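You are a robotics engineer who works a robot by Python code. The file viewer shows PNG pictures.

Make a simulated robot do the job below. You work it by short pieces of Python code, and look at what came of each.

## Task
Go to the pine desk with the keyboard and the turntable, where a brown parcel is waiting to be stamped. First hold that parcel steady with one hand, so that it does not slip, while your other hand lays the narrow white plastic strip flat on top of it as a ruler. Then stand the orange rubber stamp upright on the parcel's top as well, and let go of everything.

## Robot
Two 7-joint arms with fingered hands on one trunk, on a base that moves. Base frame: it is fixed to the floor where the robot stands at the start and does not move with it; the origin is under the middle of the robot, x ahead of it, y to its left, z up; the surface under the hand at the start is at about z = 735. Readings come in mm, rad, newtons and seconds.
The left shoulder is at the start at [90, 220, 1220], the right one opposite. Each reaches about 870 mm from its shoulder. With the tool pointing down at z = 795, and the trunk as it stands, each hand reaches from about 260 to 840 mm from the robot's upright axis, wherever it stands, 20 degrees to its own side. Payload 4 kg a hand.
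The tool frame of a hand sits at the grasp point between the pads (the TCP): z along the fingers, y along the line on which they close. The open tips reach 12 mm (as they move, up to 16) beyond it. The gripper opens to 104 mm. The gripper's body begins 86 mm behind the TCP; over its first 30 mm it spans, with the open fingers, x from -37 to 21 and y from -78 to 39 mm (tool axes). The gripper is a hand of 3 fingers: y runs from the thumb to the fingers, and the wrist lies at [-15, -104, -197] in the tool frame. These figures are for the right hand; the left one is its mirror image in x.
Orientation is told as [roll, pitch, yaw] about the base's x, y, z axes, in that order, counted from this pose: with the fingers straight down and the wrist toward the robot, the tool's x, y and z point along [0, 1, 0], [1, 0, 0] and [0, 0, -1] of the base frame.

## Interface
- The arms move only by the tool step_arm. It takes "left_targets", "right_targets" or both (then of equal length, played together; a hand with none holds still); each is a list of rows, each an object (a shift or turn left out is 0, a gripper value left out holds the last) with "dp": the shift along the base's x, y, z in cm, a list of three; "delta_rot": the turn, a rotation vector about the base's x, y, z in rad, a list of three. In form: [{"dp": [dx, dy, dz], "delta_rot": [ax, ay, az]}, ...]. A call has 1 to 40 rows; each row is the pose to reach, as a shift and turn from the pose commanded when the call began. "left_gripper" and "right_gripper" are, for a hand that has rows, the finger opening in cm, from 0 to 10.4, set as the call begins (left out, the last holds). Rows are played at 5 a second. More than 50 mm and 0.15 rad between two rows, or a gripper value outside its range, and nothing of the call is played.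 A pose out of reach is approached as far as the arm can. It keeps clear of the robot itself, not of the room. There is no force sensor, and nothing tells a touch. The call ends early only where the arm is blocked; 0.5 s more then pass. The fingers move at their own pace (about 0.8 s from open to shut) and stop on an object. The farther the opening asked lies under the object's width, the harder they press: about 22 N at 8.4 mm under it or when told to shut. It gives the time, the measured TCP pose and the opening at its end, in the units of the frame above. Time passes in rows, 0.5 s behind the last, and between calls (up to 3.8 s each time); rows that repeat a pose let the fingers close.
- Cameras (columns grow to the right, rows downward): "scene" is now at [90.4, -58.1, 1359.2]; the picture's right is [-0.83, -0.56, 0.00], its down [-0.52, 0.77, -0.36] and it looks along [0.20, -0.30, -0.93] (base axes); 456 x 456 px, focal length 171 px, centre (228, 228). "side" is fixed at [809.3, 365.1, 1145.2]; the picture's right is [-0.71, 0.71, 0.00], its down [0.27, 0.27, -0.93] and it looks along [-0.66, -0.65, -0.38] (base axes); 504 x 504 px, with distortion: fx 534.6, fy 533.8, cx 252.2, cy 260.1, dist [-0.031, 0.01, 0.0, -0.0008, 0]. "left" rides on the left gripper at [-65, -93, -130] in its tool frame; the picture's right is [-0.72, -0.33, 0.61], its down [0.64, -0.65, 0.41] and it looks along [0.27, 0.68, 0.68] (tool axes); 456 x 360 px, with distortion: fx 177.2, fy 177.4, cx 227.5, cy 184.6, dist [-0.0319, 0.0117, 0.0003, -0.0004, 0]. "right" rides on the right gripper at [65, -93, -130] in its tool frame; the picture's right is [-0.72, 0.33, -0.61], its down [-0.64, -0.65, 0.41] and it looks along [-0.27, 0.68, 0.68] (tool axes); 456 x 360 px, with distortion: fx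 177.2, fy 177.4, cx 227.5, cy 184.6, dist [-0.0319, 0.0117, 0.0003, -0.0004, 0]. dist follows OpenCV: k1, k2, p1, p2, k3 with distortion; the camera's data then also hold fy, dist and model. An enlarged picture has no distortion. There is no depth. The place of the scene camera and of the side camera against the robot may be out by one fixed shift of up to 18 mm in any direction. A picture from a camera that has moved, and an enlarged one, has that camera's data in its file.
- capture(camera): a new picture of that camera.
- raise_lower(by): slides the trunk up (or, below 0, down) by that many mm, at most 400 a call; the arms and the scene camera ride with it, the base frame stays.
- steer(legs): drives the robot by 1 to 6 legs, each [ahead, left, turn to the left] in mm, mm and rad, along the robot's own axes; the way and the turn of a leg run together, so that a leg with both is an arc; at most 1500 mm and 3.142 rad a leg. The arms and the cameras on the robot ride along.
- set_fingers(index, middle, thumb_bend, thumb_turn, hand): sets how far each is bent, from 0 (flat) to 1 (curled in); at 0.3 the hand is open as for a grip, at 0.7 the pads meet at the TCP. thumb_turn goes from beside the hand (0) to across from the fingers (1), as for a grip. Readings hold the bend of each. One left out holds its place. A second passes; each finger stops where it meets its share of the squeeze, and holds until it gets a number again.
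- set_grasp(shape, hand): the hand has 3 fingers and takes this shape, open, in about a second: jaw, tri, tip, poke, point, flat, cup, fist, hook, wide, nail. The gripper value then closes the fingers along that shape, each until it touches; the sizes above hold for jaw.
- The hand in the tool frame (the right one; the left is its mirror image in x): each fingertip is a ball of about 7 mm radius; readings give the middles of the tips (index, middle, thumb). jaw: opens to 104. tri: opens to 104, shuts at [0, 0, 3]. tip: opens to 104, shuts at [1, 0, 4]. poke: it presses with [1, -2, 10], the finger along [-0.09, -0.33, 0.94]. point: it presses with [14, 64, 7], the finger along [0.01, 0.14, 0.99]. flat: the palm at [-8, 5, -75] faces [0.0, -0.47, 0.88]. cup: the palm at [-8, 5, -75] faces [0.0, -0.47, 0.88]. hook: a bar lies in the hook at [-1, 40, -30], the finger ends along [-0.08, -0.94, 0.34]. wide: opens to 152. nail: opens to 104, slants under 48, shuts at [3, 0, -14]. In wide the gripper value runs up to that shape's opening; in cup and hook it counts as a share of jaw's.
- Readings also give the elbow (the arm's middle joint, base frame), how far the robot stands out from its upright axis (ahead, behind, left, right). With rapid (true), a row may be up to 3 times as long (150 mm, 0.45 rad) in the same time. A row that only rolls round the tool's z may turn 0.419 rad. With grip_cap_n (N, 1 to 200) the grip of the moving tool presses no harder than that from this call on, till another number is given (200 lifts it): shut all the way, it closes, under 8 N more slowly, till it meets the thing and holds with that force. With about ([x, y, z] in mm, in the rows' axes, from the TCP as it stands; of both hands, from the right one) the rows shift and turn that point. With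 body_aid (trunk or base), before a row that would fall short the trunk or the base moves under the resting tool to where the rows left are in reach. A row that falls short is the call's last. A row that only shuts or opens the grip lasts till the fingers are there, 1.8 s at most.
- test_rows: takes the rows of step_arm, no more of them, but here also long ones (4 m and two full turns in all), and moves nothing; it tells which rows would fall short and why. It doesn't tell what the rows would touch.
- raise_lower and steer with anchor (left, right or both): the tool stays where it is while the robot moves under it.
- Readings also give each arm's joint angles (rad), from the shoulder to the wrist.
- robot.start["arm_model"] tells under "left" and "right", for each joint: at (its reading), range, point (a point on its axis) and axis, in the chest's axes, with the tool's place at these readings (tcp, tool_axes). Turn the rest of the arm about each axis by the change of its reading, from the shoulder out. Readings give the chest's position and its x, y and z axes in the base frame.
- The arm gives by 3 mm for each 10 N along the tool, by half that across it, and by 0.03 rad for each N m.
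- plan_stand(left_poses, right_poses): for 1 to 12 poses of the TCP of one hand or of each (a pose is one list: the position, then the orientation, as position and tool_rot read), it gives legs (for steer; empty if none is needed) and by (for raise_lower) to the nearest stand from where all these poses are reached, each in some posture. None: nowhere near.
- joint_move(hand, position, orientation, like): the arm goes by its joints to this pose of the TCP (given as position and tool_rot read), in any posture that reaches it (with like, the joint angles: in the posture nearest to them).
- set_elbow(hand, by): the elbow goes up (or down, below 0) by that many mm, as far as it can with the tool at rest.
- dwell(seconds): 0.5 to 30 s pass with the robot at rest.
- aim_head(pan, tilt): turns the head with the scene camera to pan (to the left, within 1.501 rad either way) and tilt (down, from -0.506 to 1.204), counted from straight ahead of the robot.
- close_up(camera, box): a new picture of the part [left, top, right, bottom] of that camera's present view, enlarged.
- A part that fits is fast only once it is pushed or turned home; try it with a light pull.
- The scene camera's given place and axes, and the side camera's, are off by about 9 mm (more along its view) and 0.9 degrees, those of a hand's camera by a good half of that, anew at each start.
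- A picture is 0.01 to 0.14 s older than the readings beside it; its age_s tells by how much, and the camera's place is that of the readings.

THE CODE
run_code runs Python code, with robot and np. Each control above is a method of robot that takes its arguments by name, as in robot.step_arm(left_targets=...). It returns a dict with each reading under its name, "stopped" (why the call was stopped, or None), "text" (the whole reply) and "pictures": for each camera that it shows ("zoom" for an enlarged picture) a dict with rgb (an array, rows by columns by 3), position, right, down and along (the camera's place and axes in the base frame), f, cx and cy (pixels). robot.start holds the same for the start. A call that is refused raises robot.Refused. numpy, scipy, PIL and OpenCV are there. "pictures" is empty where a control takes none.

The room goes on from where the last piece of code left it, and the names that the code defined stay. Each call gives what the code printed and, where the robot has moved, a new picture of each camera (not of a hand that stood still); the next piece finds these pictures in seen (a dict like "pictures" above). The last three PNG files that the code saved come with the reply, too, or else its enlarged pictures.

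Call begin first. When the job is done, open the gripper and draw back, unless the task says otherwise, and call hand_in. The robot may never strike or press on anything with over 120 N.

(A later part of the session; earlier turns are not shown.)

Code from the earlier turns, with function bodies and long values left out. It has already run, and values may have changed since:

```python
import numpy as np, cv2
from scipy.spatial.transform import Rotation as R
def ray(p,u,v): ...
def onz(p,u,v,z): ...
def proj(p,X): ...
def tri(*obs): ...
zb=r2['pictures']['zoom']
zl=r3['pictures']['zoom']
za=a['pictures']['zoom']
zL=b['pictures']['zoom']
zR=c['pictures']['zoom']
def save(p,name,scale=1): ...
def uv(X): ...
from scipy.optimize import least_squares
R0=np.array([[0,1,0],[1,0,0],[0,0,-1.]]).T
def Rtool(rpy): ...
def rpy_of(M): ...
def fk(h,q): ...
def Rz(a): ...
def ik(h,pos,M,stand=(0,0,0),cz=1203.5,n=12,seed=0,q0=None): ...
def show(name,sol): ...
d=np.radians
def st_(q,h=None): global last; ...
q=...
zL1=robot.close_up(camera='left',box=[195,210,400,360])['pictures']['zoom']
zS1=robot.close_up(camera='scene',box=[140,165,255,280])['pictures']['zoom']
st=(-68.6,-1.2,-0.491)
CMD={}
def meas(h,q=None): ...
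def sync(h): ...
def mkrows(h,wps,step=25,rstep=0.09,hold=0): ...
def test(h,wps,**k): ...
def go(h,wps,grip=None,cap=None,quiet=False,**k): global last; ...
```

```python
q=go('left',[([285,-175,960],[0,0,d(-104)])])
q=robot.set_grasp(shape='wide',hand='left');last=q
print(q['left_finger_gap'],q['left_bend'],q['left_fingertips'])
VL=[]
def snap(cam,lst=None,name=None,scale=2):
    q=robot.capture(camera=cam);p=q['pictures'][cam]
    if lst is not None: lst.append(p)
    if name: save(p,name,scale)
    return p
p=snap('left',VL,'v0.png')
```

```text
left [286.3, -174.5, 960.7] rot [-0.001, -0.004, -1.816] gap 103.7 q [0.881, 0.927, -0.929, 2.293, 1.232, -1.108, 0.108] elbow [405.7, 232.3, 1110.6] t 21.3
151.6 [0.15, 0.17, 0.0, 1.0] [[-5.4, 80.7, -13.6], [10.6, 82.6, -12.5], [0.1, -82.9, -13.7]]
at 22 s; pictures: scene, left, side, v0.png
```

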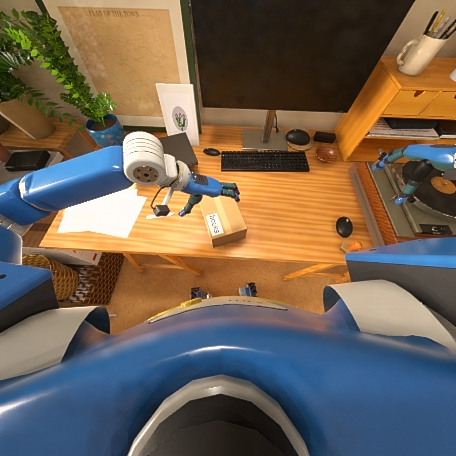

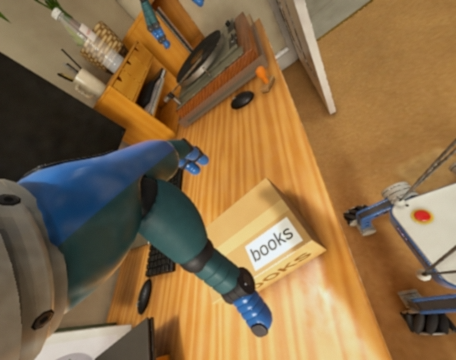

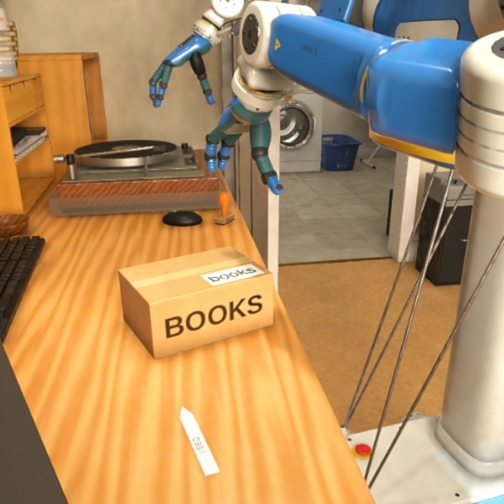

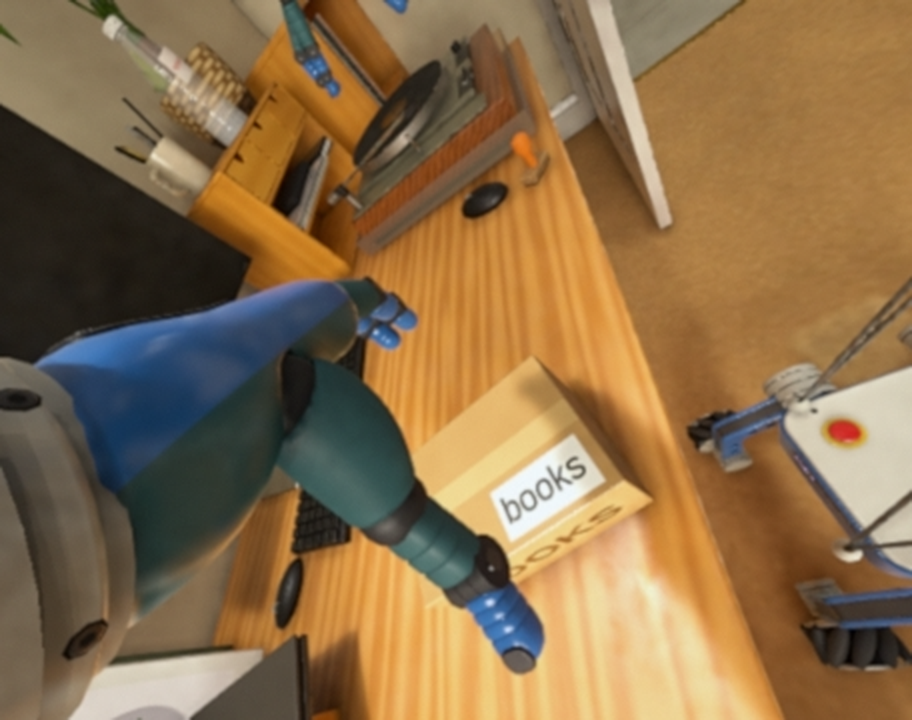

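```python
def zoom_at(cam,pts,margin=12,minw=76):
    q=robot.capture(camera=cam);p=q['pictures'][cam]
    uvs=np.array([proj(p,X) for X in pts]);Hh,W=p['rgb'].shape[:2]
    lo=uvs.min(0)-margin;hi=uvs.max(0)+margin;c=(lo+hi)/2
    w=max(hi[0]-lo[0],(hi[1]-lo[1])*W/Hh,minw);w=min(w,W);h=w*Hh/W
    l=np.clip(c[0]-w/2,0,W-w);t=np.clip(c[1]-h/2,0,Hh-h)
    z=robot.close_up(camera=cam,box=[int(l),int(t),int(l+w),int(t+h)])['pictures']['zoom']
    z['cam']=cam
    if cam in('left','right'): z['tcp']=meas(cam)
    return z
BOX=[[451,-195,820],[414,-330,820],[259,-147,820],[222,-282,820],[259,-147,733],[451,-195,733]]
ZL=[]
z=zoom_at('left',BOX);ZL.append(z);save(z,'v0.png',2)
q=go('left',[([300,-75,960],[0,0,d(-50)])])
z=zoom_at('left',BOX);ZL.append(z);save(z,'v1.png',2)
q=go('left',[([400,-90,980],[0,0,d(-5)])])
z=zoom_at('left',BOX+[[540,30,735]]);ZL.append(z);save(z,'v2.png',2)
```

```text
!! ['left hand out of reach, approached as far as the arm can: row 7 (row 7: joint 4 at its end (1 is at the shoulder); short by 9.0 mm and 0.087 rad)'] None
left [295.6, -119.3, 960.2] rot [-0.009, 0.007, -1.307] gap 151.7 q [0.267, 0.374, -0.36, 2.51, 0.651, -1.843, 0.136] elbow [248.2, 199.0, 918.1] t 24.3
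left [399.6, -89.1, 980.2] rot [0.008, -0.002, -0.091] gap 151.7 q [0.855, 0.887, -0.866, 2.396, 0.654, -2.011, 1.684] elbow [403.7, 228.4, 1098.7] t 27.6
at 28 s; pictures: scene, left, side, v0.png, v1.png, v2.png
```

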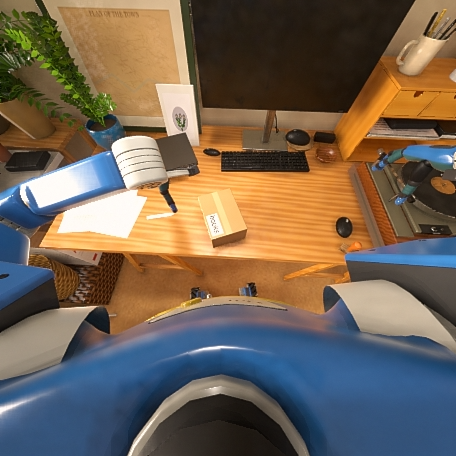

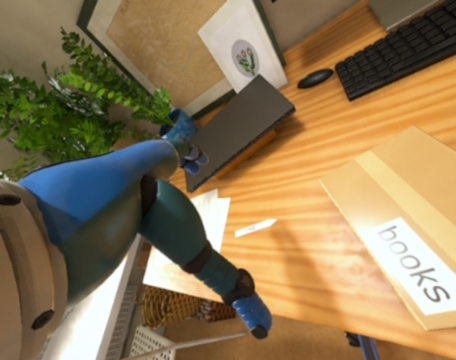

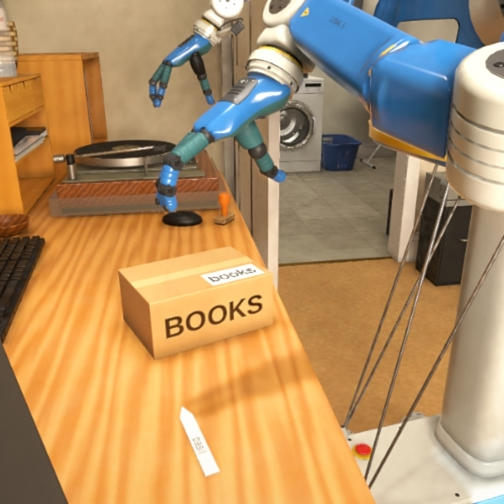

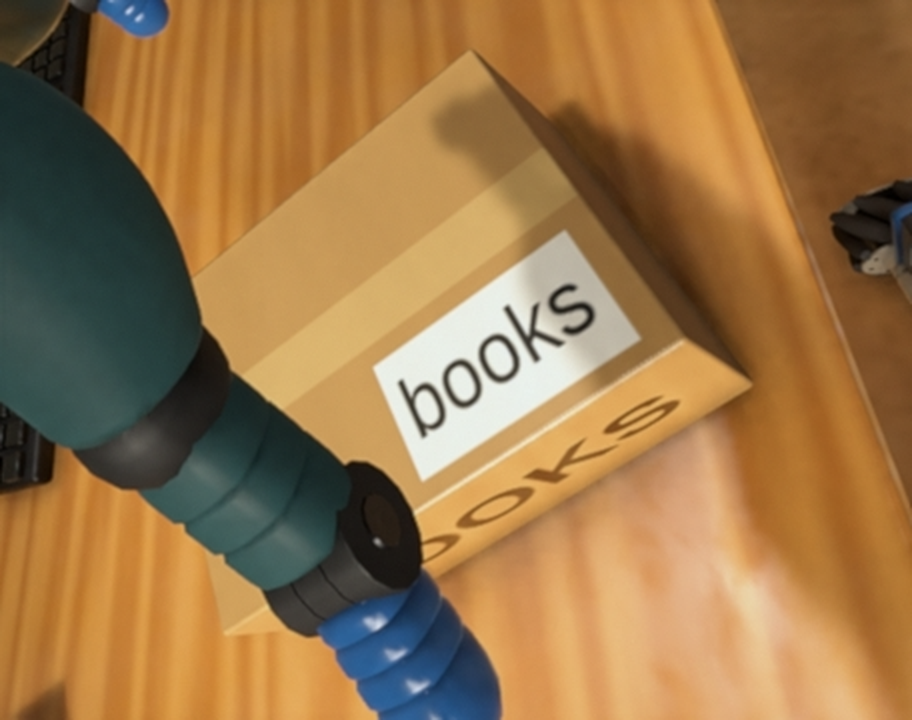

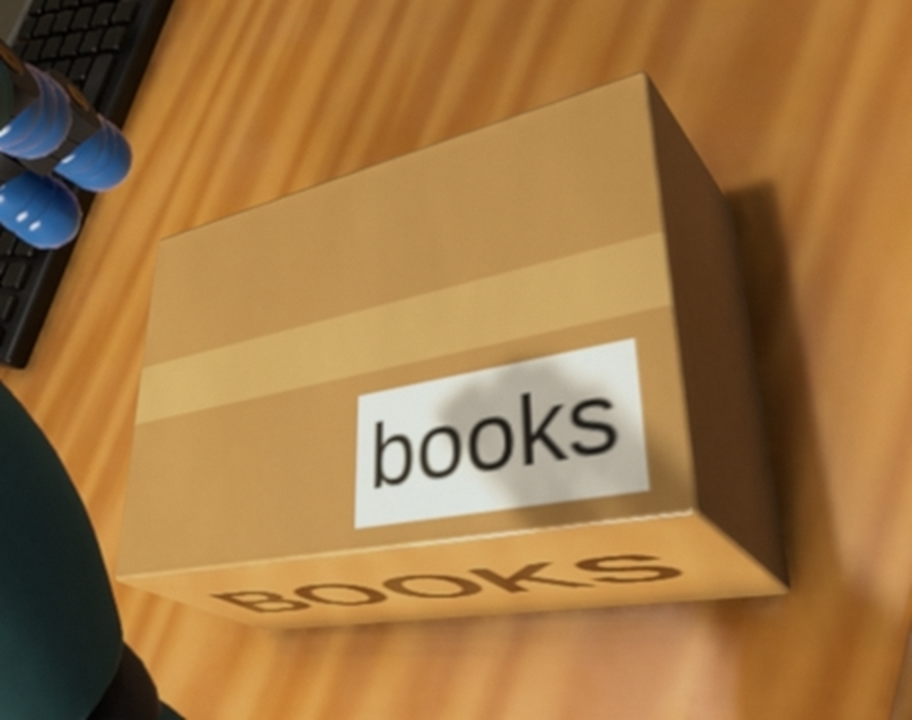

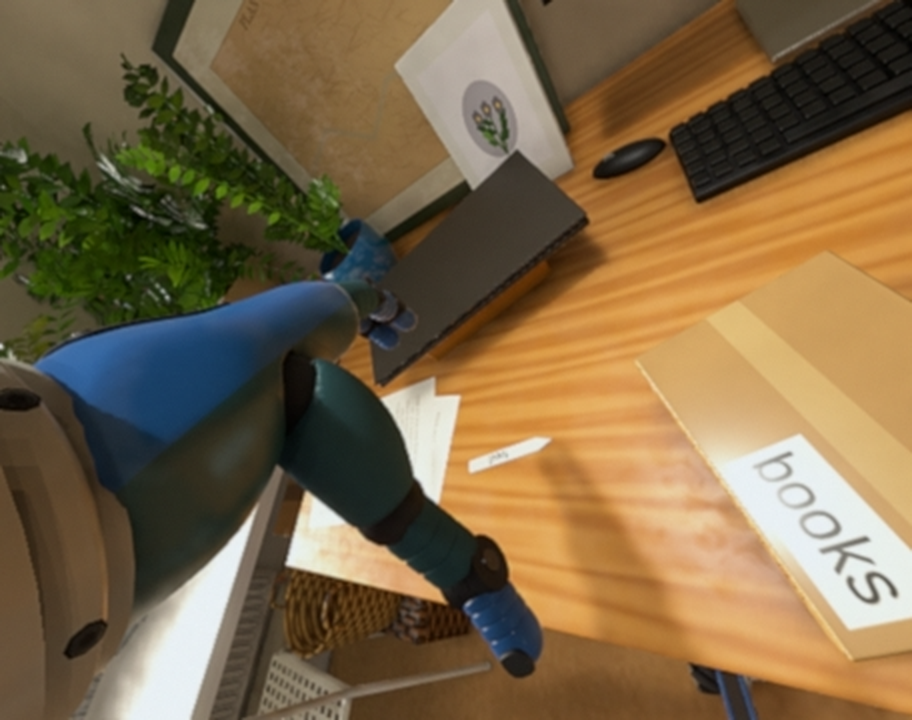

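```python
VIEWS=[]
def addv(p,cam,obs,s=1): VIEWS.append((p,cam,{k:np.array(v,float)/s for k,v in obs.items()}))
addv(ZL[0],'left',dict(D=(471,50),C=(683,340),C0=(752,384),A=(226,634),L1=(566,230),L2=(640,338),L3=(422,481),L4=(374,368)),2)
addv(ZL[1],'left',dict(D=(645,71),C=(693,511),C0=(788,592),A=(117,578),B=(162,239),L1=(635,338),L2=(650,490),L3=(355,528),L4=(359,396)),2)
addv(ZL[2],'left',dict(A=(637,361),B=(830,252),C=(853,659),L3=(720,466),L4=(802,434),L2=(849,629),T=(551,438),E1=(468,462),E2=(472,473)),2)
addv(zL,'left',dict(T=(177,162),E1=(54,158),E2=(56,175),A=(348,140),A0=(335,145)))
addv(zL1,'left',dict(B=(207,87),D=(432,311),L4=(224,249),L3=(192,283),T=(93,243),E1=(28,286),E2=(32,299)))
addv(zR,'right',dict(T=(21,42),A=(78,81),B=(185,203),B0=(177,234)))
addv(zb,'side',dict(A=(126,211),B=(48,124),C=(436,133),D=(329,66),A0=(139,351),B0=(61,250),C0=(435,263),L4=(252,139),L3=(280,164),L2=(416,133),L1=(382,110)))
addv(zl,'side',dict(T=(172,106),E1=(265,386),E2=(324,370)))
addv(za,'scene',dict(T=(150,226),E1=(62,267),E2=(65,277),A=(209,147),B=(299,86),C0=(317,284),L3=(260,201),L4=(289,179),L1=(335,231),L2=(305,255)))
addv(zS1,'scene',dict(T=(136,194),E1=(25,202),E2=(25,215),A=(228,125),B=(356,91),D=(424,252),C=(282,294),C0=(289,328),D0=(416,289),L3=(259,202),L4=(302,190),L1=(330,269),L2=(284,282)))
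CAMS=['left','right','side','scene']
def corr(p,e):
    Rc=np.array([p['right'],p['down'],p['along']],float).T
    U,_,Vt=np.linalg.svd(Rc);Rc=U@Vt
    R2=Rc@R.from_rotvec(e[3:]).as_matrix();q=dict(p)
    q['position']=np.array(p['position'])+Rc@e[:3];q['right'],q['down'],q['along']=R2.T
    return q
FREE={}  # extra free 3D points
def model(x):
    cx,cy,yaw,L,W,zt,zd=x[:7];a=np.array([np.cos(yaw),np.sin(yaw),0]);b=np.array([-a[1],a[0],0]);c=np.array([cx,cy,0]);P={}
    for n,(sa,sb) in dict(A=(1,1),B=(1,-1),C=(-1,1),D=(-1,-1)).items():
        P[n]=c+sa*L/2*a+sb*W/2*b+[0,0,zt];P[n+'0']=c+sa*L/2*a+sb*W/2*b+[0,0,zd]
    a1,a2,b1,b2=x[7:11]
    for n,(aa,bb) in dict(L1=(a1,b1),L2=(a1,b2),L3=(a2,b2),L4=(a2,b1)).items(): P[n]=c+aa*a+bb*b+[0,0,zt+.3]
    for i,n in enumerate(['T','E1','E2']): P[n]=np.array([x[11+2*i],x[12+2*i],zd+2.5])
    for i,n in enumerate(FREE): P[n]=x[17+3*i:20+3*i]
    return P
def BA(verbose=True):
    global PT,ERR,XB
    x0=np.r_[336,-239,d(-14),199,140,820,733,-88,0,20,62,491,-82,545,20,531,27,np.ravel(list(FREE.values()))];n0=len(x0)
    x0=np.r_[x0,np.zeros(24+6*len(VIEWS))]
    def res(x,rep=False):
        P=model(x);E=x[n0:n0+24].reshape(4,6);V=x[n0+24:].reshape(-1,6);out=[]
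        for i,(p,cam,obs) in enumerate(VIEWS):
            pc=corr(p,E[CAMS.index(cam)]+V[i]);base=534 if cam=='side' else 177
            sg=max(1.0,0.4*p['f']/base);rr={k:(proj(pc,P[k])-uvv) for k,uvv in obs.items()}
            out+=[v/sg for v in rr.values()]
            if rep: print(i,cam,'f%.0f'%p['f'],{k:tuple(np.round(v,1).tolist()) for k,v in rr.items()})
        for i,cam in enumerate(CAMS):
            s=1 if i<2 else 2
            out+=[E[i,:3]/(3.5*s),E[i,3:]/(0.006*s)]
        for i,(p,cam,obs) in enumerate(VIEWS):
            s=0.05 if cam=='side' else 1
            out+=[V[i,:3]/(0.6*s),V[i,3:]/(0.002*s)]
        return np.concatenate(out)
    o=least_squares(res,x0,loss='soft_l1',x_scale='jac');x=o.x
    if verbose: res(x,True)
    PT=model(x);ERR=dict(zip(CAMS,x[n0:n0+24].reshape(4,6)));XB=x[:7]
    sd=np.sqrt(np.diag(np.linalg.inv(o.jac.T@o.jac)))
    print('box c',x[:2],'yaw',np.degrees(x[2]),'L,W,zt,zd',x[3:7],'sd',sd[:7])
    for c in CAMS: print(c,ERR[c][:3],np.degrees(ERR[c][3:]))
    print({k:v for k,v in PT.items() if k in ['T','E1','E2'] or k in FREE},'sd',sd[11:n0])
BA()
```

```text
0 left f406 {'D': (-0.5, -0.2), 'C': (0.3, 0.4), 'C0': (-0.5, 0.1), 'A': (0.0, -1.5), 'L1': (-0.2, 0.4), 'L2': (0.6, 0.8), 'L3': (0.1, 0.0), 'L4': (-0.2, -0.3)}
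1 left f538 {'D': (-0.8, 0.5), 'C': (0.9, 0.1), 'C0': (-0.3, -0.7), 'A': (0.4, -0.7), 'B': (-0.4, 0.1), 'L1': (0.2, 0.5), 'L2': (0.1, 0.0), 'L3': (0.4, -0.3), 'L4': (0.3, 0.1)}
2 left f174 {'A': (-0.6, -1.1), 'B': (-0.2, -0.6), 'C': (-0.1, 0.1), 'L3': (2.8, -1.1), 'L4': (-0.6, 0.1), 'L2': (0.5, 0.5), 'T': (0.8, 0.3), 'E1': (0.2, -0.3), 'E2': (-1.2, 0.0)}
3 left f402 {'T': (-0.6, 0.1), 'E1': (-0.0, 0.5), 'E2': (0.3, -0.1), 'A': (-0.7, -0.7), 'A0': (1.1, 0.2)}
4 left f386 {'B': (-0.4, 0.6), 'D': (0.6, 0.3), 'L4': (-0.3, -0.7), 'L3': (-1.0, -0.3), 'T': (0.1, 0.7), 'E1': (0.3, -0.6), 'E2': (-0.1, 0.8)}
5 right f313 {'T': (0.5, -0.6), 'A': (-0.3, 0.9), 'B': (-0.5, 0.5), 'B0': (0.2, -0.7)}
6 side f1340 {'A': (0.2, -1.0), 'B': (-0.5, -0.3), 'C': (0.2, 0.6), 'D': (-0.8, -0.9), 'A0': (-0.3, 0.8), 'B0': (0.6, 0.7), 'C0': (0.1, -0.0), 'L4': (0.8, 0.2), 'L3': (4.7, 0.9), 'L2': (-0.1, -0.1), 'L1': (-1.8, -0.3)}
7 side f2144 {'T': (-0.1, -1.4), 'E1': (-0.0, 0.2), 'E2': (-0.4, -0.1)}
8 scene f520 {'T': (0.6, 0.1), 'E1': (-0.6, 0.1), 'E2': (0.3, 0.1), 'A': (-0.5, 0.3), 'B': (0.0, 0.3), 'C0': (-0.5, 1.6), 'L3': (-0.1, -1.2), 'L4': (0.3, -0.4), 'L1': (0.5, 0.3), 'L2': (0.6, -0.7)}
9 scene f678 {'T': (-0.8, -1.4), 'E1': (0.6, 0.7), 'E2': (-0.3, -0.1), 'A': (-0.1, -0.1), 'B': (0.2, 0.1), 'D': (0.3, -0.9), 'C': (-1.3, 0.6), 'C0': (-0.4, 0.3), 'D0': (-0.2, -0.2), 'L3': (0.3, 0.1), 'L4': (0.1, -0.0), 'L1': (-0.1, -0.2), 'L2': (0.7, 0.4)}
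box c [ 333.7 -238.5] yaw -14.633573006654846 L,W,zt,zd [197.5 138.3 822.1 733. ] sd [1.  1.1 0.  1.  0.7 3.7 3.9]
left [ 2.3 -0.1 -3.8] [-0.4  0.1  0. ]
right [-4.3  3.   0.1] [-0.1  0.1  0.2]
side [-0.7 -4.9  7. ] [ 0.1 -0.2  0.3]
scene [  5.8   0.7 -22.5] [-0.5 -0.2 -0.9]
{'T': array([486. , -84.4, 735.5]), 'E1': array([540.3,  23.1, 735.5]), 'E2': array([526.1,  29.6, 735.5])} sd [1.2 1.1 1.4 1.3 1.3 1.3]
at 28 s; pictures: none, as the robot has not moved
```

```python
test('left',[([500,-20,1000],[0,0,d(-20)]),([540,170,1010],[0,0,d(-50)])])
test('right',[([200,-580,980],[0,0,d(-10)]),([380,-400,960],[0,0,d(0)])])
for hd in (-0.49,-0.3,-0.1):
  for cz in (1203,1140):
    show(f'R strip {hd} {cz}',ik('right',[510,-28,745],Rtool([0,0,d(-23.7)]),(-68.6,-1.2,hd),cz=cz,n=4))
show('R fwd',ik('right',[380,-400,960],Rtool([0,0,0]),st,n=8))
show('R fwd2',ik('right',[250,-620,960],Rtool([0,0,d(-20)]),st,n=8))
```

```text
TEST 13 every row is in reach
left fingertips at the last pose, as now bent (base frame): [[587.0, 103.0, 1025.0], [601.0, 113.0, 1024.0], [485.0, 234.0, 1025.0]]
TEST 18 right hand would fall short: row 11, 12, 13, 14, 15, 16, 17, 18 (row 11: joint 2, 7 at its end (1 is at the shoulder); short by 13.0 mm and 0.0 rad; another posture of the arm reaches the last pose; with body_aid the robot looks for a place from which the rows are in reach)
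right fingertips at the last pose, as now bent (base frame): [[438.0, -390.0, 959.0], [440.0, -407.0, 958.0], [321.0, -397.0, 960.0]]
R strip -0.49 1203
   margin 0.11 [1.14, -0.3, -1.47, 0.72, 0.47, -1.09, 1.5] elbow [ 313.1  -54.1 1059.2]
   margin 0.09 [1.34, -0.31, -1.82, 0.72, -2.29, 0.98, -1.47] elbow [ 325.4  -39.1 1098.3]
R strip -0.49 1140
   margin 0.22 [1.29, -0.18, -1.49, 0.97, 0.62, -1.22, 1.57] elbow [ 348.   -73.3 1036.1]
   margin 0.21 [1.52, -0.2, -1.79, 0.97, -2.19, 1.07, -1.41] elbow [ 355.2  -53.  1089.1]
R strip -0.3 1203
   margin 0.40 [1.06, -0.0, -1.41, 1.04, 0.4, -1.25, 1.61] elbow [ 346.5 -142.9 1043.4]
R strip -0.3 1140
   margin 0.49 [1.23, 0.09, -1.47, 1.23, 0.59, -1.34, 1.69] elbow [ 377.4 -156.5 1031.9]
R strip -0.1 1203
   margin 0.68 [1.06, 0.28, -1.48, 1.3, 0.47, -1.33, 1.8] elbow [ 366.1 -230.7 1058.2]
R strip -0.1 1140
   margin 0.58 [1.18, 0.36, -1.47, 1.46, 0.58, -1.42, 1.82] elbow [ 384.6 -245.1 1036.2]
R fwd
   margin 0.59 [1.32, 1.17, -1.43, 1.92, 1.12, -0.79, 0.75] elbow [ 309.4 -450.  1236.9]
   margin 0.58 [1.26, 1.17, -1.35, 1.92, -2.03, 0.83, -2.42] elbow [ 307.5 -452.4 1224.3]
   margin 0.00 [0.52, 0.19, -0.02, 1.89, -2.72, 1.73, 3.0] elbow [ 262.5 -264.6  948.1]
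R fwd2
   margin 0.33 [1.11, 1.62, -1.38, 1.82, -1.76, 0.61, -2.67] elbow [ 184.5 -521.2 1265.7]
   margin 0.31 [1.67, -0.09, 2.07, 1.81, -0.85, -1.43, -1.67] elbow [ 394.1 -118.7 1214.7]
   margin 0.28 [0.71, 1.56, -0.87, 1.8, -1.81, 0.76, -2.72] elbow [ 174.1 -528.6 1222.4]
at 28 s; pictures: scene, side
```

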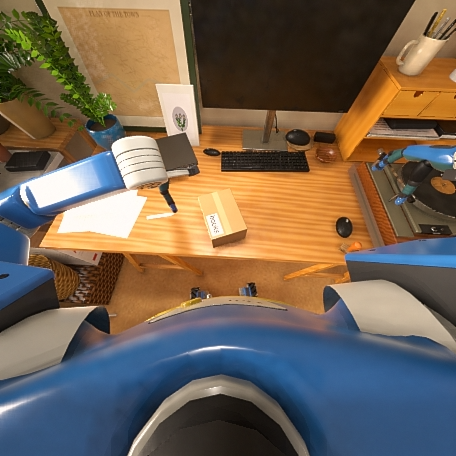

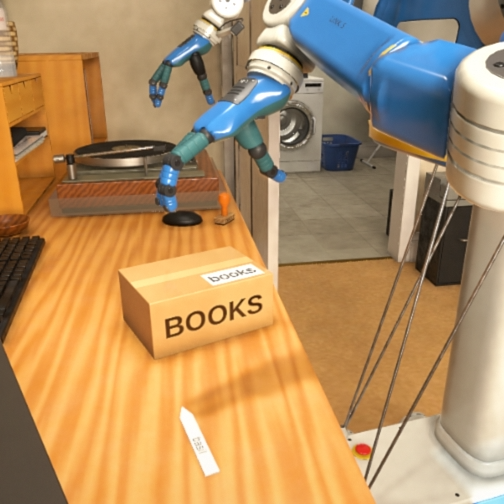

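```python
q=go('left',[([500,-20,1000],[0,0,d(-20)]),([540,170,1010],[0,0,d(-50)])])
def world_fk(h,qj,q=None):
    q=q or last;c=np.array(q['chest position']);A=np.array(q['chest axes']).T
    p,M,pts=fk(h,qj);return c+A@p,A@M,(A@pts.T).T+c
def simj(h,q1):
    q0=np.array(last[h+'_joint angles'])
    for s in np.linspace(0,1,9):
        p,M,pts=world_fk(h,q0+(np.array(q1)-q0)*s)
        print('tcp uvz',uv(p),'z-axis',np.round(M[:,2]*10),'wrist',uv(pts[6]),'elbow',uv(pts[3]))
sol=ik('right',[350,-400,1000],Rtool([0,0,0]),st,n=3,q0=[1.32,1.17,-1.43,1.92,1.12,-0.79,0.75]);show('x',sol)
qR=[s for s in sol if s[1][4]>0 and s[1][6]>0][0][1]
simj('right',qR)
```

```text
left [538.7, 169.9, 1008.8] rot [0.006, -0.005, -0.873] gap 151.7 q [0.464, 2.089, -0.853, 2.035, 2.178, -0.443, -0.408] elbow [238.0, 417.5, 1352.5] t 31.3
x
   margin 0.48 [1.11, 1.24, -1.08, 2.04, 1.16, -0.99, 0.66] elbow [ 280.9 -474.8 1211. ]
   margin 0.47 [1.33, 1.29, -1.35, 2.04, -1.94, 0.86, -2.42] elbow [ 283.3 -470.6 1254.8]
   margin 0.47 [1.52, 1.3, -1.59, 2.04, 1.22, -0.74, 0.78] elbow [ 285.6 -461.8 1289.6]
tcp uvz [ 411.3 -432.8 1035.2] z-axis [ -0.   0. -10.] wrist [ 343.9 -460.3 1188.6] elbow [  64.3 -472.8 1438. ]
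tcp uvz [ 465.  -392.1 1046.1] z-axis [  2.  -0. -10.] wrist [ 370.9 -442.8 1178. ] elbow [  75.2 -504.  1402.2]
tcp uvz [ 512.9 -361.3 1059.7] z-axis [ 4. -1. -9.] wrist [ 398.5 -421.8 1169.6] elbow [  94.2 -526.8 1364.6]
tcp uvz [ 552.2 -335.5 1066.8] z-axis [ 5. -1. -9.] wrist [ 425.2 -395.7 1162. ] elbow [ 120.5 -540.3 1327.7]
tcp uvz [ 580.6 -306.9 1062.6] z-axis [ 5. -1. -9.] wrist [ 449.5 -362.5 1155. ] elbow [ 153.  -544.  1293.4]
tcp uvz [ 594.8 -268.5 1047.9] z-axis [ 5. -1. -9.] wrist [ 469.3 -320.9 1149.5] elbow [ 190.  -537.5 1263.6]
tcp uvz [ 591.2 -217.7 1028.2] z-axis [ 3. -1. -9.] wrist [ 481.8 -270.8 1146.7] elbow [ 229.5 -521.  1239.7]
tcp uvz [ 567.  -157.7 1010.8] z-axis [  2.  -0. -10.] wrist [ 484.7 -213.6 1148.3] elbow [ 269.  -495.1 1222.8]
tcp uvz [ 522.2  -96.7 1001.8] z-axis [ -0.   0. -10.] wrist [ 475.7 -152.6 1155.2] elbow [ 306.4 -460.4 1213.3]
at 31 s; pictures: scene, left, side
```

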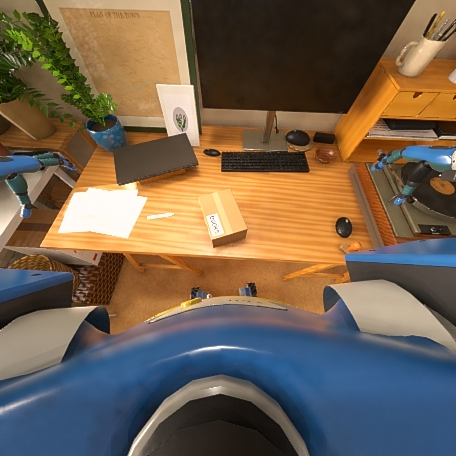

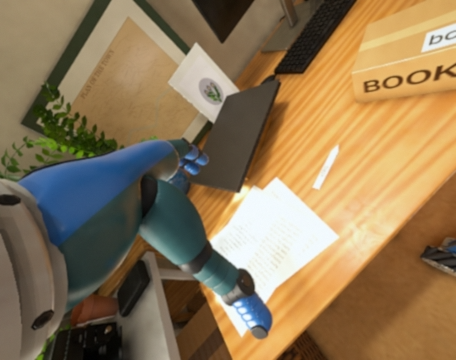

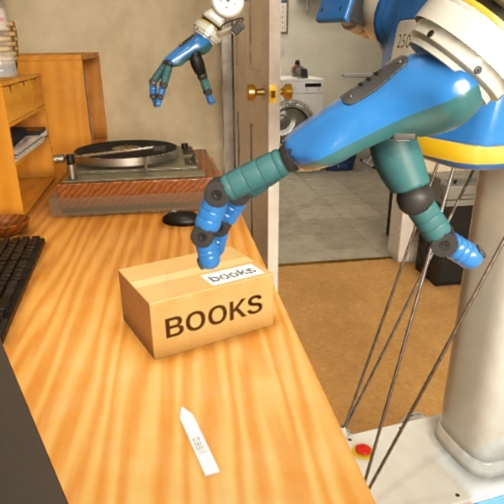

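```python
q=robot.joint_move(hand='right',position=[350,-400,1000],orientation=[0,0,0],like=[float(x) for x in qR]);st_(q,'right');sync('right')
ZR=[]
z=zoom_at('right',BOX+[[540,30,735]]);ZR.append(z);save(z,'v0.png',2)
test('right',[([300,-420,950],[0,0,d(50)])])
```

```text
right [351.1, -399.7, 999.9] rot [0.0, 0.0, -0.002] gap 103.3 q [1.086, 1.227, -1.04, 2.047, 1.15, -1.016, 0.656] elbow [-47.8, -551.8, 1205.3]
t 35.1 base [-68.6, -1.2, -0.491] chest [-67.8, -0.5, 1204.3]
TEST 10 every row is in reach
right fingertips at the last pose, as now bent (base frame): [[331.0, -372.0, 947.0], [345.0, -382.0, 946.0], [261.0, -466.0, 948.0]]
at 35 s; pictures: scene, right, side, v0.png
```

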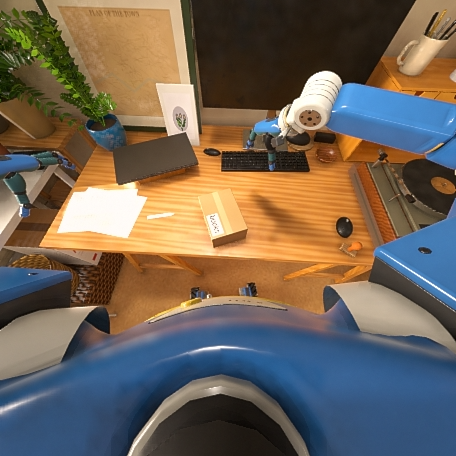

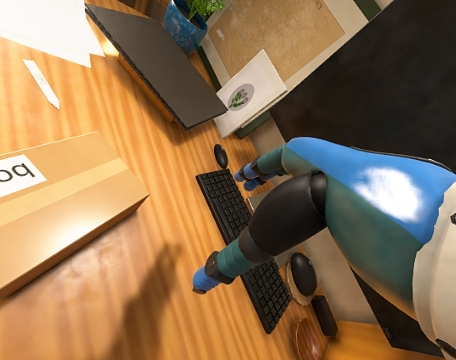

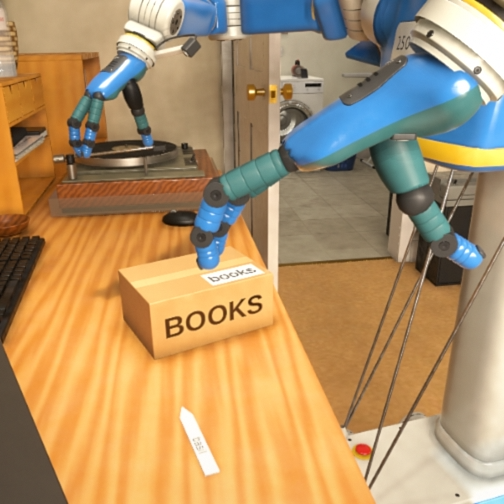

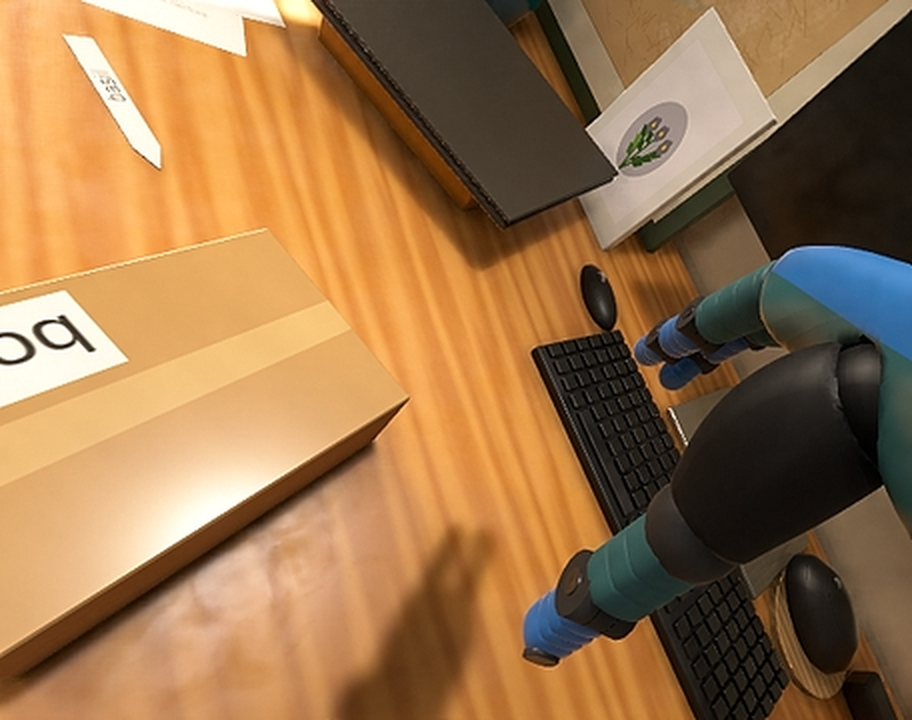

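```python
addv(ZR[0],'right',dict(T=(160,169),E1=(93,37),E2=(63,35),A=(266,228),B=(410,398),B0=(373,442),L3=(66,290),L4=(129,361)),2)
q=go('right',[([310,-370,950],[0,0,d(60)])])
z=zoom_at('right',BOX+[[540,30,735]]);ZR.append(z);save(z,'v0.png',2)
M=Rz(d(76))@R.from_euler('y',d(30)).as_matrix()@R0
print(M[:,2])
q=test('right',[([350,-330,920],M)])
M2=Rz(d(60))@R.from_euler('x',d(-20)).as_matrix()@R.from_euler('y',d(20)).as_matrix()@R0
print(M2[:,2])
```

```text
right [309.7, -369.9, 949.9] rot [0.001, 0.002, 1.051] gap 103.3 q [0.972, 1.155, -1.005, 1.829, 1.885, -1.049, -0.836] elbow [-44.3, -548.4, 1167.9] t 38.0
[-0.1 -0.5 -0.9]
TEST 7 every row is in reach
right fingertips at the last pose, as now bent (base frame): [[355.0, -282.0, 889.0], [371.0, -285.0, 887.0], [336.0, -381.0, 948.0]]
[ 0.1 -0.5 -0.9]
at 38 s; pictures: scene, right, side, v0.png
```

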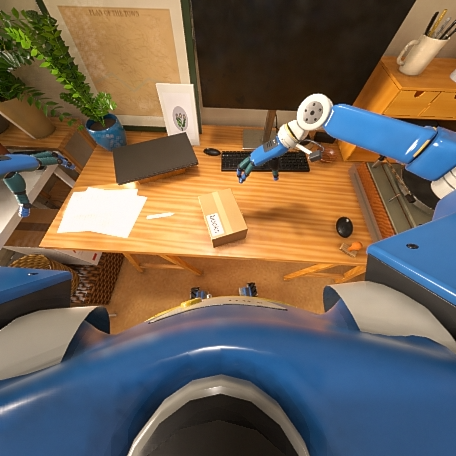

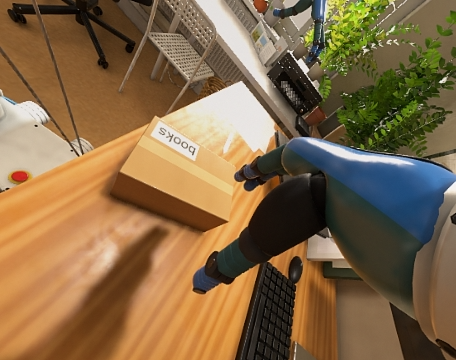

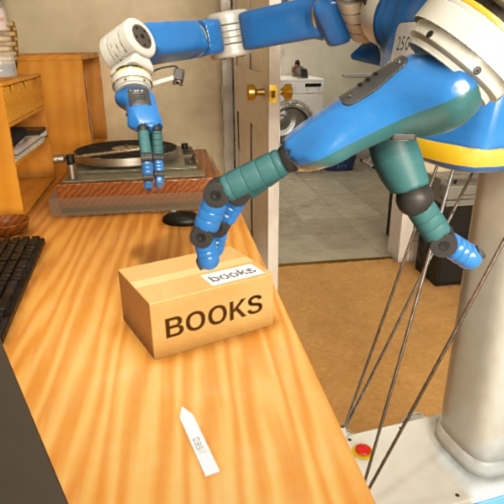

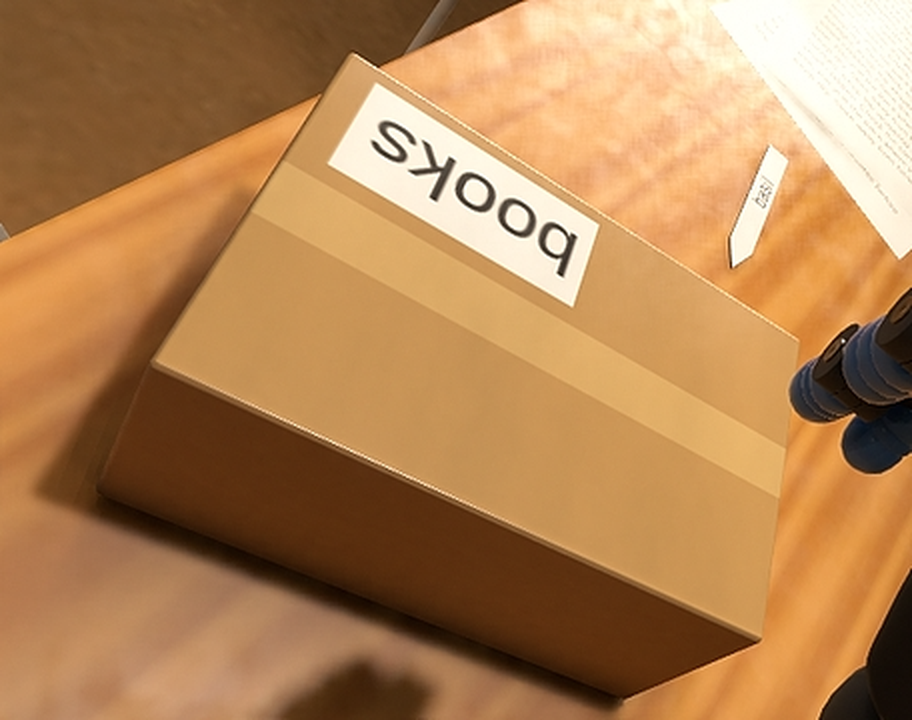

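```python
addv(ZR[1],'right',dict(T=(731,268),E1=(788,159),E2=(771,144),A=(799,338),B=(761,639),B0=(623,698),C=(355,52),D=(153,363),D0=(98,490),L3=(600,223),L4=(574,307),L1=(328,164),L2=(376,84)),2)
q=go('right',[([340,-320,950],M)])
z=zoom_at('right',BOX+[[540,30,735]]);ZR.append(z);save(z,'v0.png',2)
M3=Rz(d(60))@R.from_euler('y',d(-20)).as_matrix()@R0
q=test('right',[([300,-330,930],M3)])
if 'every row' in q['text']:
    q=go('right',[([300,-330,930],M3)])
    z=zoom_at('right',BOX+[[540,30,735]]);ZR.append(z);save(z,'v1.png',2)
```

```text
right [338.2, -319.8, 951.2] rot [0.006, 0.521, 1.328] gap 103.3 q [1.314, 0.806, -1.253, 1.745, 1.567, -1.417, -0.635] elbow [92.8, -498.5, 1194.9] t 39.9
TEST 11 every row is in reach
right fingertips at the last pose, as now bent (base frame): [[321.0, -279.0, 947.0], [337.0, -287.0, 947.0], [272.0, -378.0, 908.0]]
right [298.9, -330.2, 929.8] rot [-0.001, -0.345, 1.047] gap 103.3 q [0.668, 1.136, -0.833, 1.866, 2.1, -0.869, -1.119] elbow [-87.5, -542.9, 1113.4] t 43.4
at 43 s; pictures: scene, right, side, v0.png, v1.png
```

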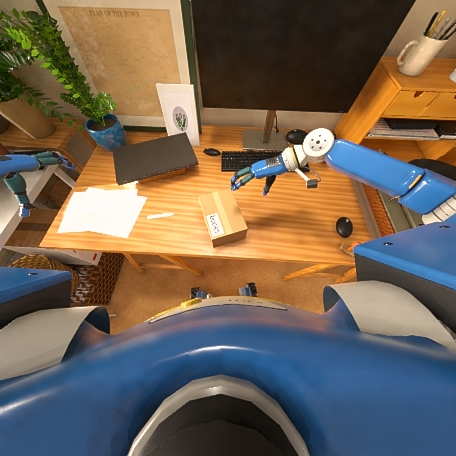

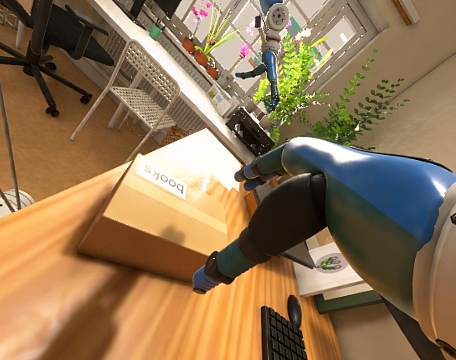

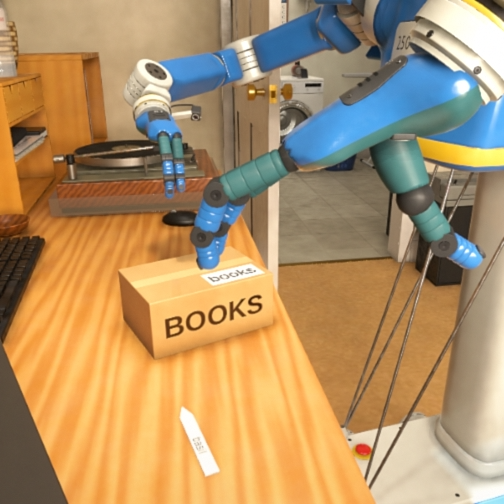

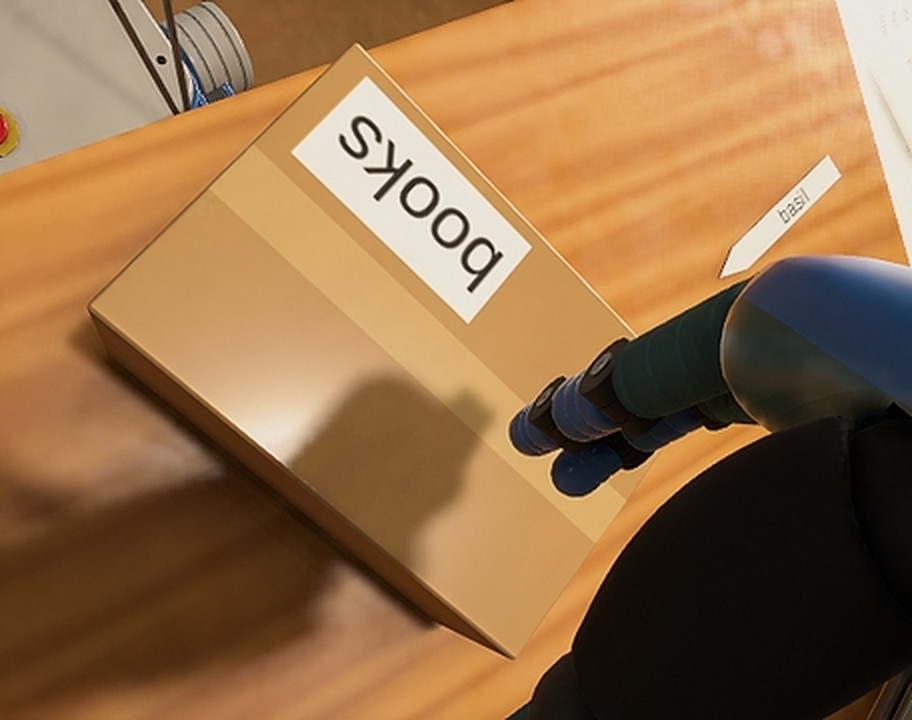

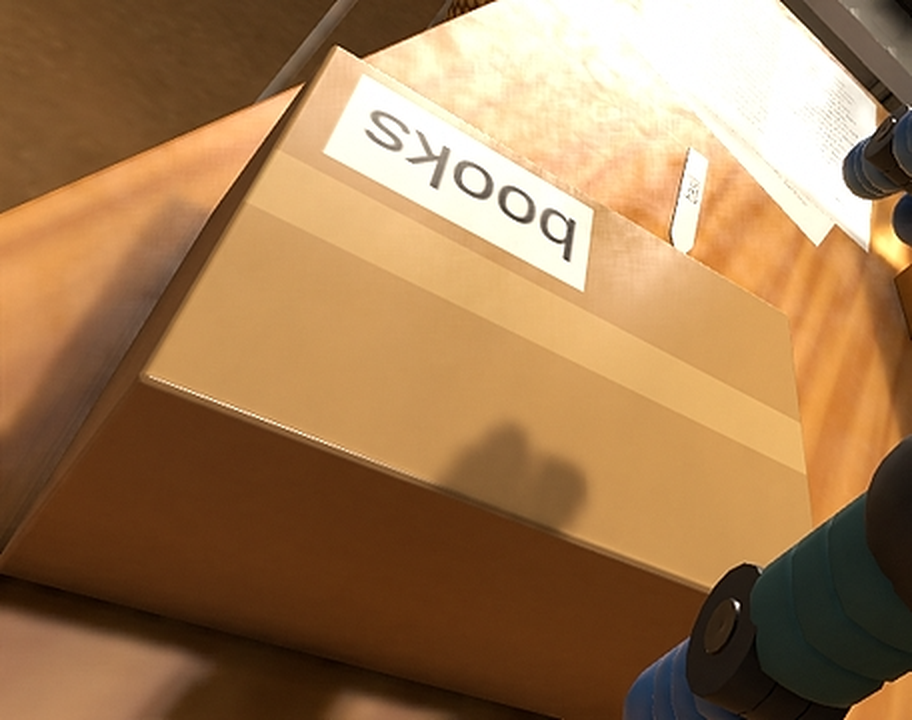

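```python
addv(ZR[2],'right',dict(T=(721,277),E1=(841,175),E2=(829,155),B=(513,659),C=(358,43),D=(88,308),L3=(532,247),L4=(469,324),L1=(290,153),L2=(367,76)),2)
addv(ZR[3],'right',dict(A=(788,317),C=(335,45),D=(142,376),L3=(594,208),L4=(585,293),L1=(322,153),L2=(363,73)),2)
BA()
q=go('right',[([330,-330,950],[0,0,d(40)])])
test('right',[([420,-250,930],[0,0,d(0)]),([460,-100,900],[0,0,d(-23.7)])])
```

```text
0 left f406 {'D': (-0.5, -0.2), 'C': (0.4, 0.4), 'C0': (-0.5, 0.2), 'A': (0.1, -1.5), 'L1': (-0.4, 0.3), 'L2': (0.5, 0.9), 'L3': (0.1, 0.1), 'L4': (-0.3, -0.4)}
1 left f538 {'D': (-0.7, 0.5), 'C': (1.1, 0.0), 'C0': (-0.3, -0.6), 'A': (0.4, -0.6), 'B': (-0.4, 0.1), 'L1': (0.0, 0.2), 'L2': (0.0, 0.1), 'L3': (0.3, -0.1), 'L4': (0.3, -0.1)}
2 left f174 {'A': (-0.6, -1.0), 'B': (-0.1, -0.5), 'C': (-0.1, 0.1), 'L3': (2.7, -1.0), 'L4': (-0.5, 0.0), 'L2': (0.3, 0.4), 'T': (0.8, 0.3), 'E1': (0.2, -0.3), 'E2': (-1.2, 0.0)}
3 left f402 {'T': (-0.5, 0.1), 'E1': (0.0, 0.6), 'E2': (0.4, -0.2), 'A': (-0.9, -0.6), 'A0': (0.8, 0.2)}
4 left f386 {'B': (-0.4, 0.6), 'D': (0.7, 0.3), 'L4': (-0.3, -0.8), 'L3': (-1.1, -0.2), 'T': (0.1, 0.6), 'E1': (0.3, -0.5), 'E2': (-0.1, 0.7)}
5 right f313 {'T': (0.3, -0.7), 'A': (-0.3, 0.5), 'B': (-0.0, 0.7), 'B0': (0.2, -0.2)}
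6 side f1340 {'A': (0.3, -1.0), 'B': (-0.5, -0.4), 'C': (0.2, 0.6), 'D': (-0.9, -1.0), 'A0': (-0.1, 1.0), 'B0': (0.6, 0.8), 'C0': (0.1, 0.2), 'L4': (0.6, 0.1), 'L3': (4.7, 1.0), 'L2': (-0.1, -0.1), 'L1': (-2.1, -0.4)}
7 side f2144 {'T': (-0.2, -1.4), 'E1': (0.2, 0.3), 'E2': (-0.7, -0.2)}
8 scene f520 {'T': (0.7, 0.1), 'E1': (-0.7, 0.1), 'E2': (0.3, 0.1), 'A': (-0.5, 0.4), 'B': (0.1, 0.3), 'C0': (-0.5, 1.7), 'L3': (-0.2, -1.1), 'L4': (0.4, -0.5), 'L1': (0.6, 0.3), 'L2': (0.6, -0.6)}
9 scene f678 {'T': (-0.7, -1.4), 'E1': (0.6, 0.7), 'E2': (-0.2, -0.1), 'A': (-0.1, -0.0), 'B': (0.2, 0.1), 'D': (0.3, -0.9), 'C': (-1.3, 0.7), 'C0': (-0.5, 0.4), 'D0': (-0.2, -0.2), 'L3': (0.2, 0.0), 'L4': (0.2, -0.1), 'L1': (0.0, -0.3), 'L2': (0.6, 0.3)}
10 right f235 {'T': (0.1, 0.1), 'E1': (-0.4, 0.7), 'E2': (-0.1, -0.2), 'A': (0.3, 0.4), 'B': (-0.4, -0.0), 'B0': (0.1, -1.2), 'L3': (-0.2, -0.1), 'L4': (-0.0, -0.6)}
11 right f488 {'T': (1.0, -1.0), 'E1': (0.5, 0.3), 'E2': (0.1, -0.3), 'A': (0.1, 0.9), 'B': (-0.4, 0.1), 'B0': (0.2, -0.0), 'C': (-0.6, 0.3), 'D': (0.1, -0.6), 'D0': (-0.3, 0.8), 'L3': (-0.0, 0.9), 'L4': (-0.4, 0.1), 'L1': (-0.3, -0.4), 'L2': (0.2, -0.9)}
12 right f393 {'T': (-0.3, 0.0), 'E1': (0.3, 0.2), 'E2': (0.0, -0.3), 'B': (0.3, -0.0), 'C': (-0.5, 0.4), 'D': (0.1, -0.6), 'L3': (0.2, 0.3), 'L4': (-0.3, 0.0), 'L1': (0.5, -0.3), 'L2': (-0.1, 0.2)}
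13 right f467 {'A': (-0.2, -1.0), 'C': (0.9, 0.2), 'D': (0.2, 0.3), 'L3': (-0.1, 1.2), 'L4': (-0.5, -0.3), 'L1': (0.0, -0.4), 'L2': (-0.1, 0.4)}
box c [ 333.3 -238.5] yaw -14.679801052723036 L,W,zt,zd [197.4 138.4 824.8 735.6] sd [0.6 0.6 0.  0.6 0.5 1.5 1.6]
left [ 0.7 -1.  -5.7] [-0.4  0.2  0. ]
right [-5.1  2.9 -1.5] [0.1 0.2 0.2]
side [-1.3 -7.4  6.7] [ 0.1 -0.2  0.4]
scene [  5.4  -0.1 -24.7] [-0.5 -0.1 -0.8]
{'T': array([485.6, -84.9, 738.1]), 'E1': array([540. ,  22.7, 738.1]), 'E2': array([525.8,  29.1, 738.1])} sd [0.9 0.9 1.1 1.2 1.1 1.2]
right [328.7, -328.8, 949.4] rot [0.001, 0.003, 0.697] gap 103.3 q [1.044, 1.148, -1.108, 1.995, 1.541, -0.855, -0.188] elbow [-27.8, -550.3, 1177.3] t 45.2
TEST 15 every row is in reach
right fingertips at the last pose, as now bent (base frame): [[514.0, -118.0, 897.0], [509.0, -134.0, 896.0], [405.0, -77.0, 898.0]]
at 45 s; pictures: scene, right, side
```

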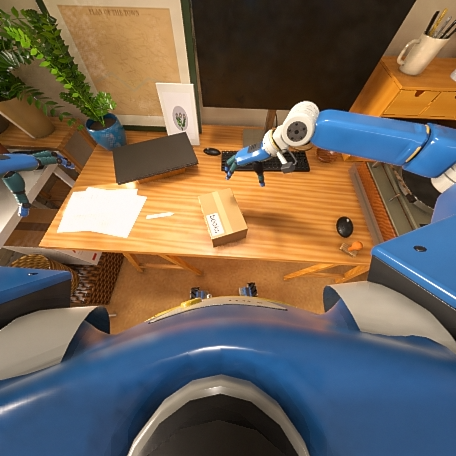

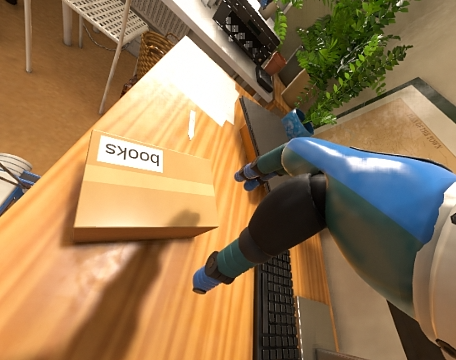

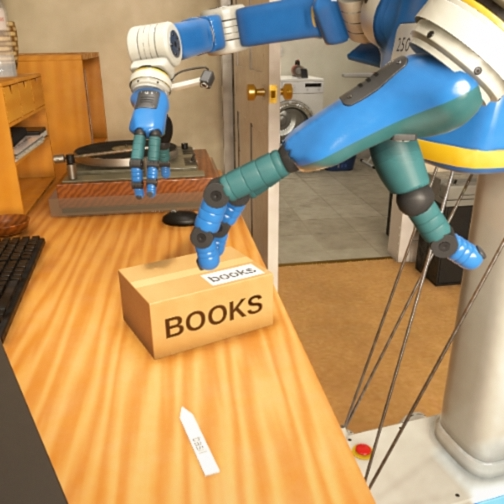

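```python
q=robot.steer(legs=[[0,0,0.29]]);st_(q);sync('left');sync('right')
q=robot.set_grasp(shape='nail',hand='right');last=q
print(q['right_finger_gap'],q['right_bend'],q['right_fingertips'])
sd=PT['E1']/2+PT['E2']/2-PT['T'];sL=np.linalg.norm(sd);sd/=sL
syaw=np.arctan2(sd[1],sd[0])-np.pi/2;SC=PT['T']+sd*(sL/2+3.5);print(SC,np.degrees(syaw),sL)
test('right',[([500,-60,930],[0,0,syaw]),([SC[0],SC[1],850],None),([SC[0],SC[1],728],None)])
```

```text
left [464.4, 336.5, 1010.1] rot [0.006, -0.001, -0.58] gap 151.7 q [0.515, 2.096, -0.89, 2.04, 2.176, -0.459, -0.405] elbow [104.4, 487.3, 1349.1]
right [407.0, -202.8, 949.3] rot [0.002, 0.0, 0.991] gap 103.3 q [1.044, 1.15, -1.107, 1.993, 1.545, -0.855, -0.194] elbow [126.3, -513.4, 1177.6]
t 46.7 base [-67.7, -1.8, -0.201] chest [-68.6, -1.0, 1202.0]
103.3 [0.31, 0.92, 0.3, 0.97] [[0.8, 57.5, 2.2], [-8.8, -3.2, -44.9], [-0.4, -59.2, 2.5]]
[510.7 -26.3 738.1] -23.112546884558352 120.407148395122
TEST 25 every row is in reach
right fingertips at the last pose, as now bent (base frame): [[565.0, -47.0, 726.0], [504.0, -32.0, 774.0], [457.0, -2.0, 727.0]]
at 48 s; pictures: scene, right, left, side
```

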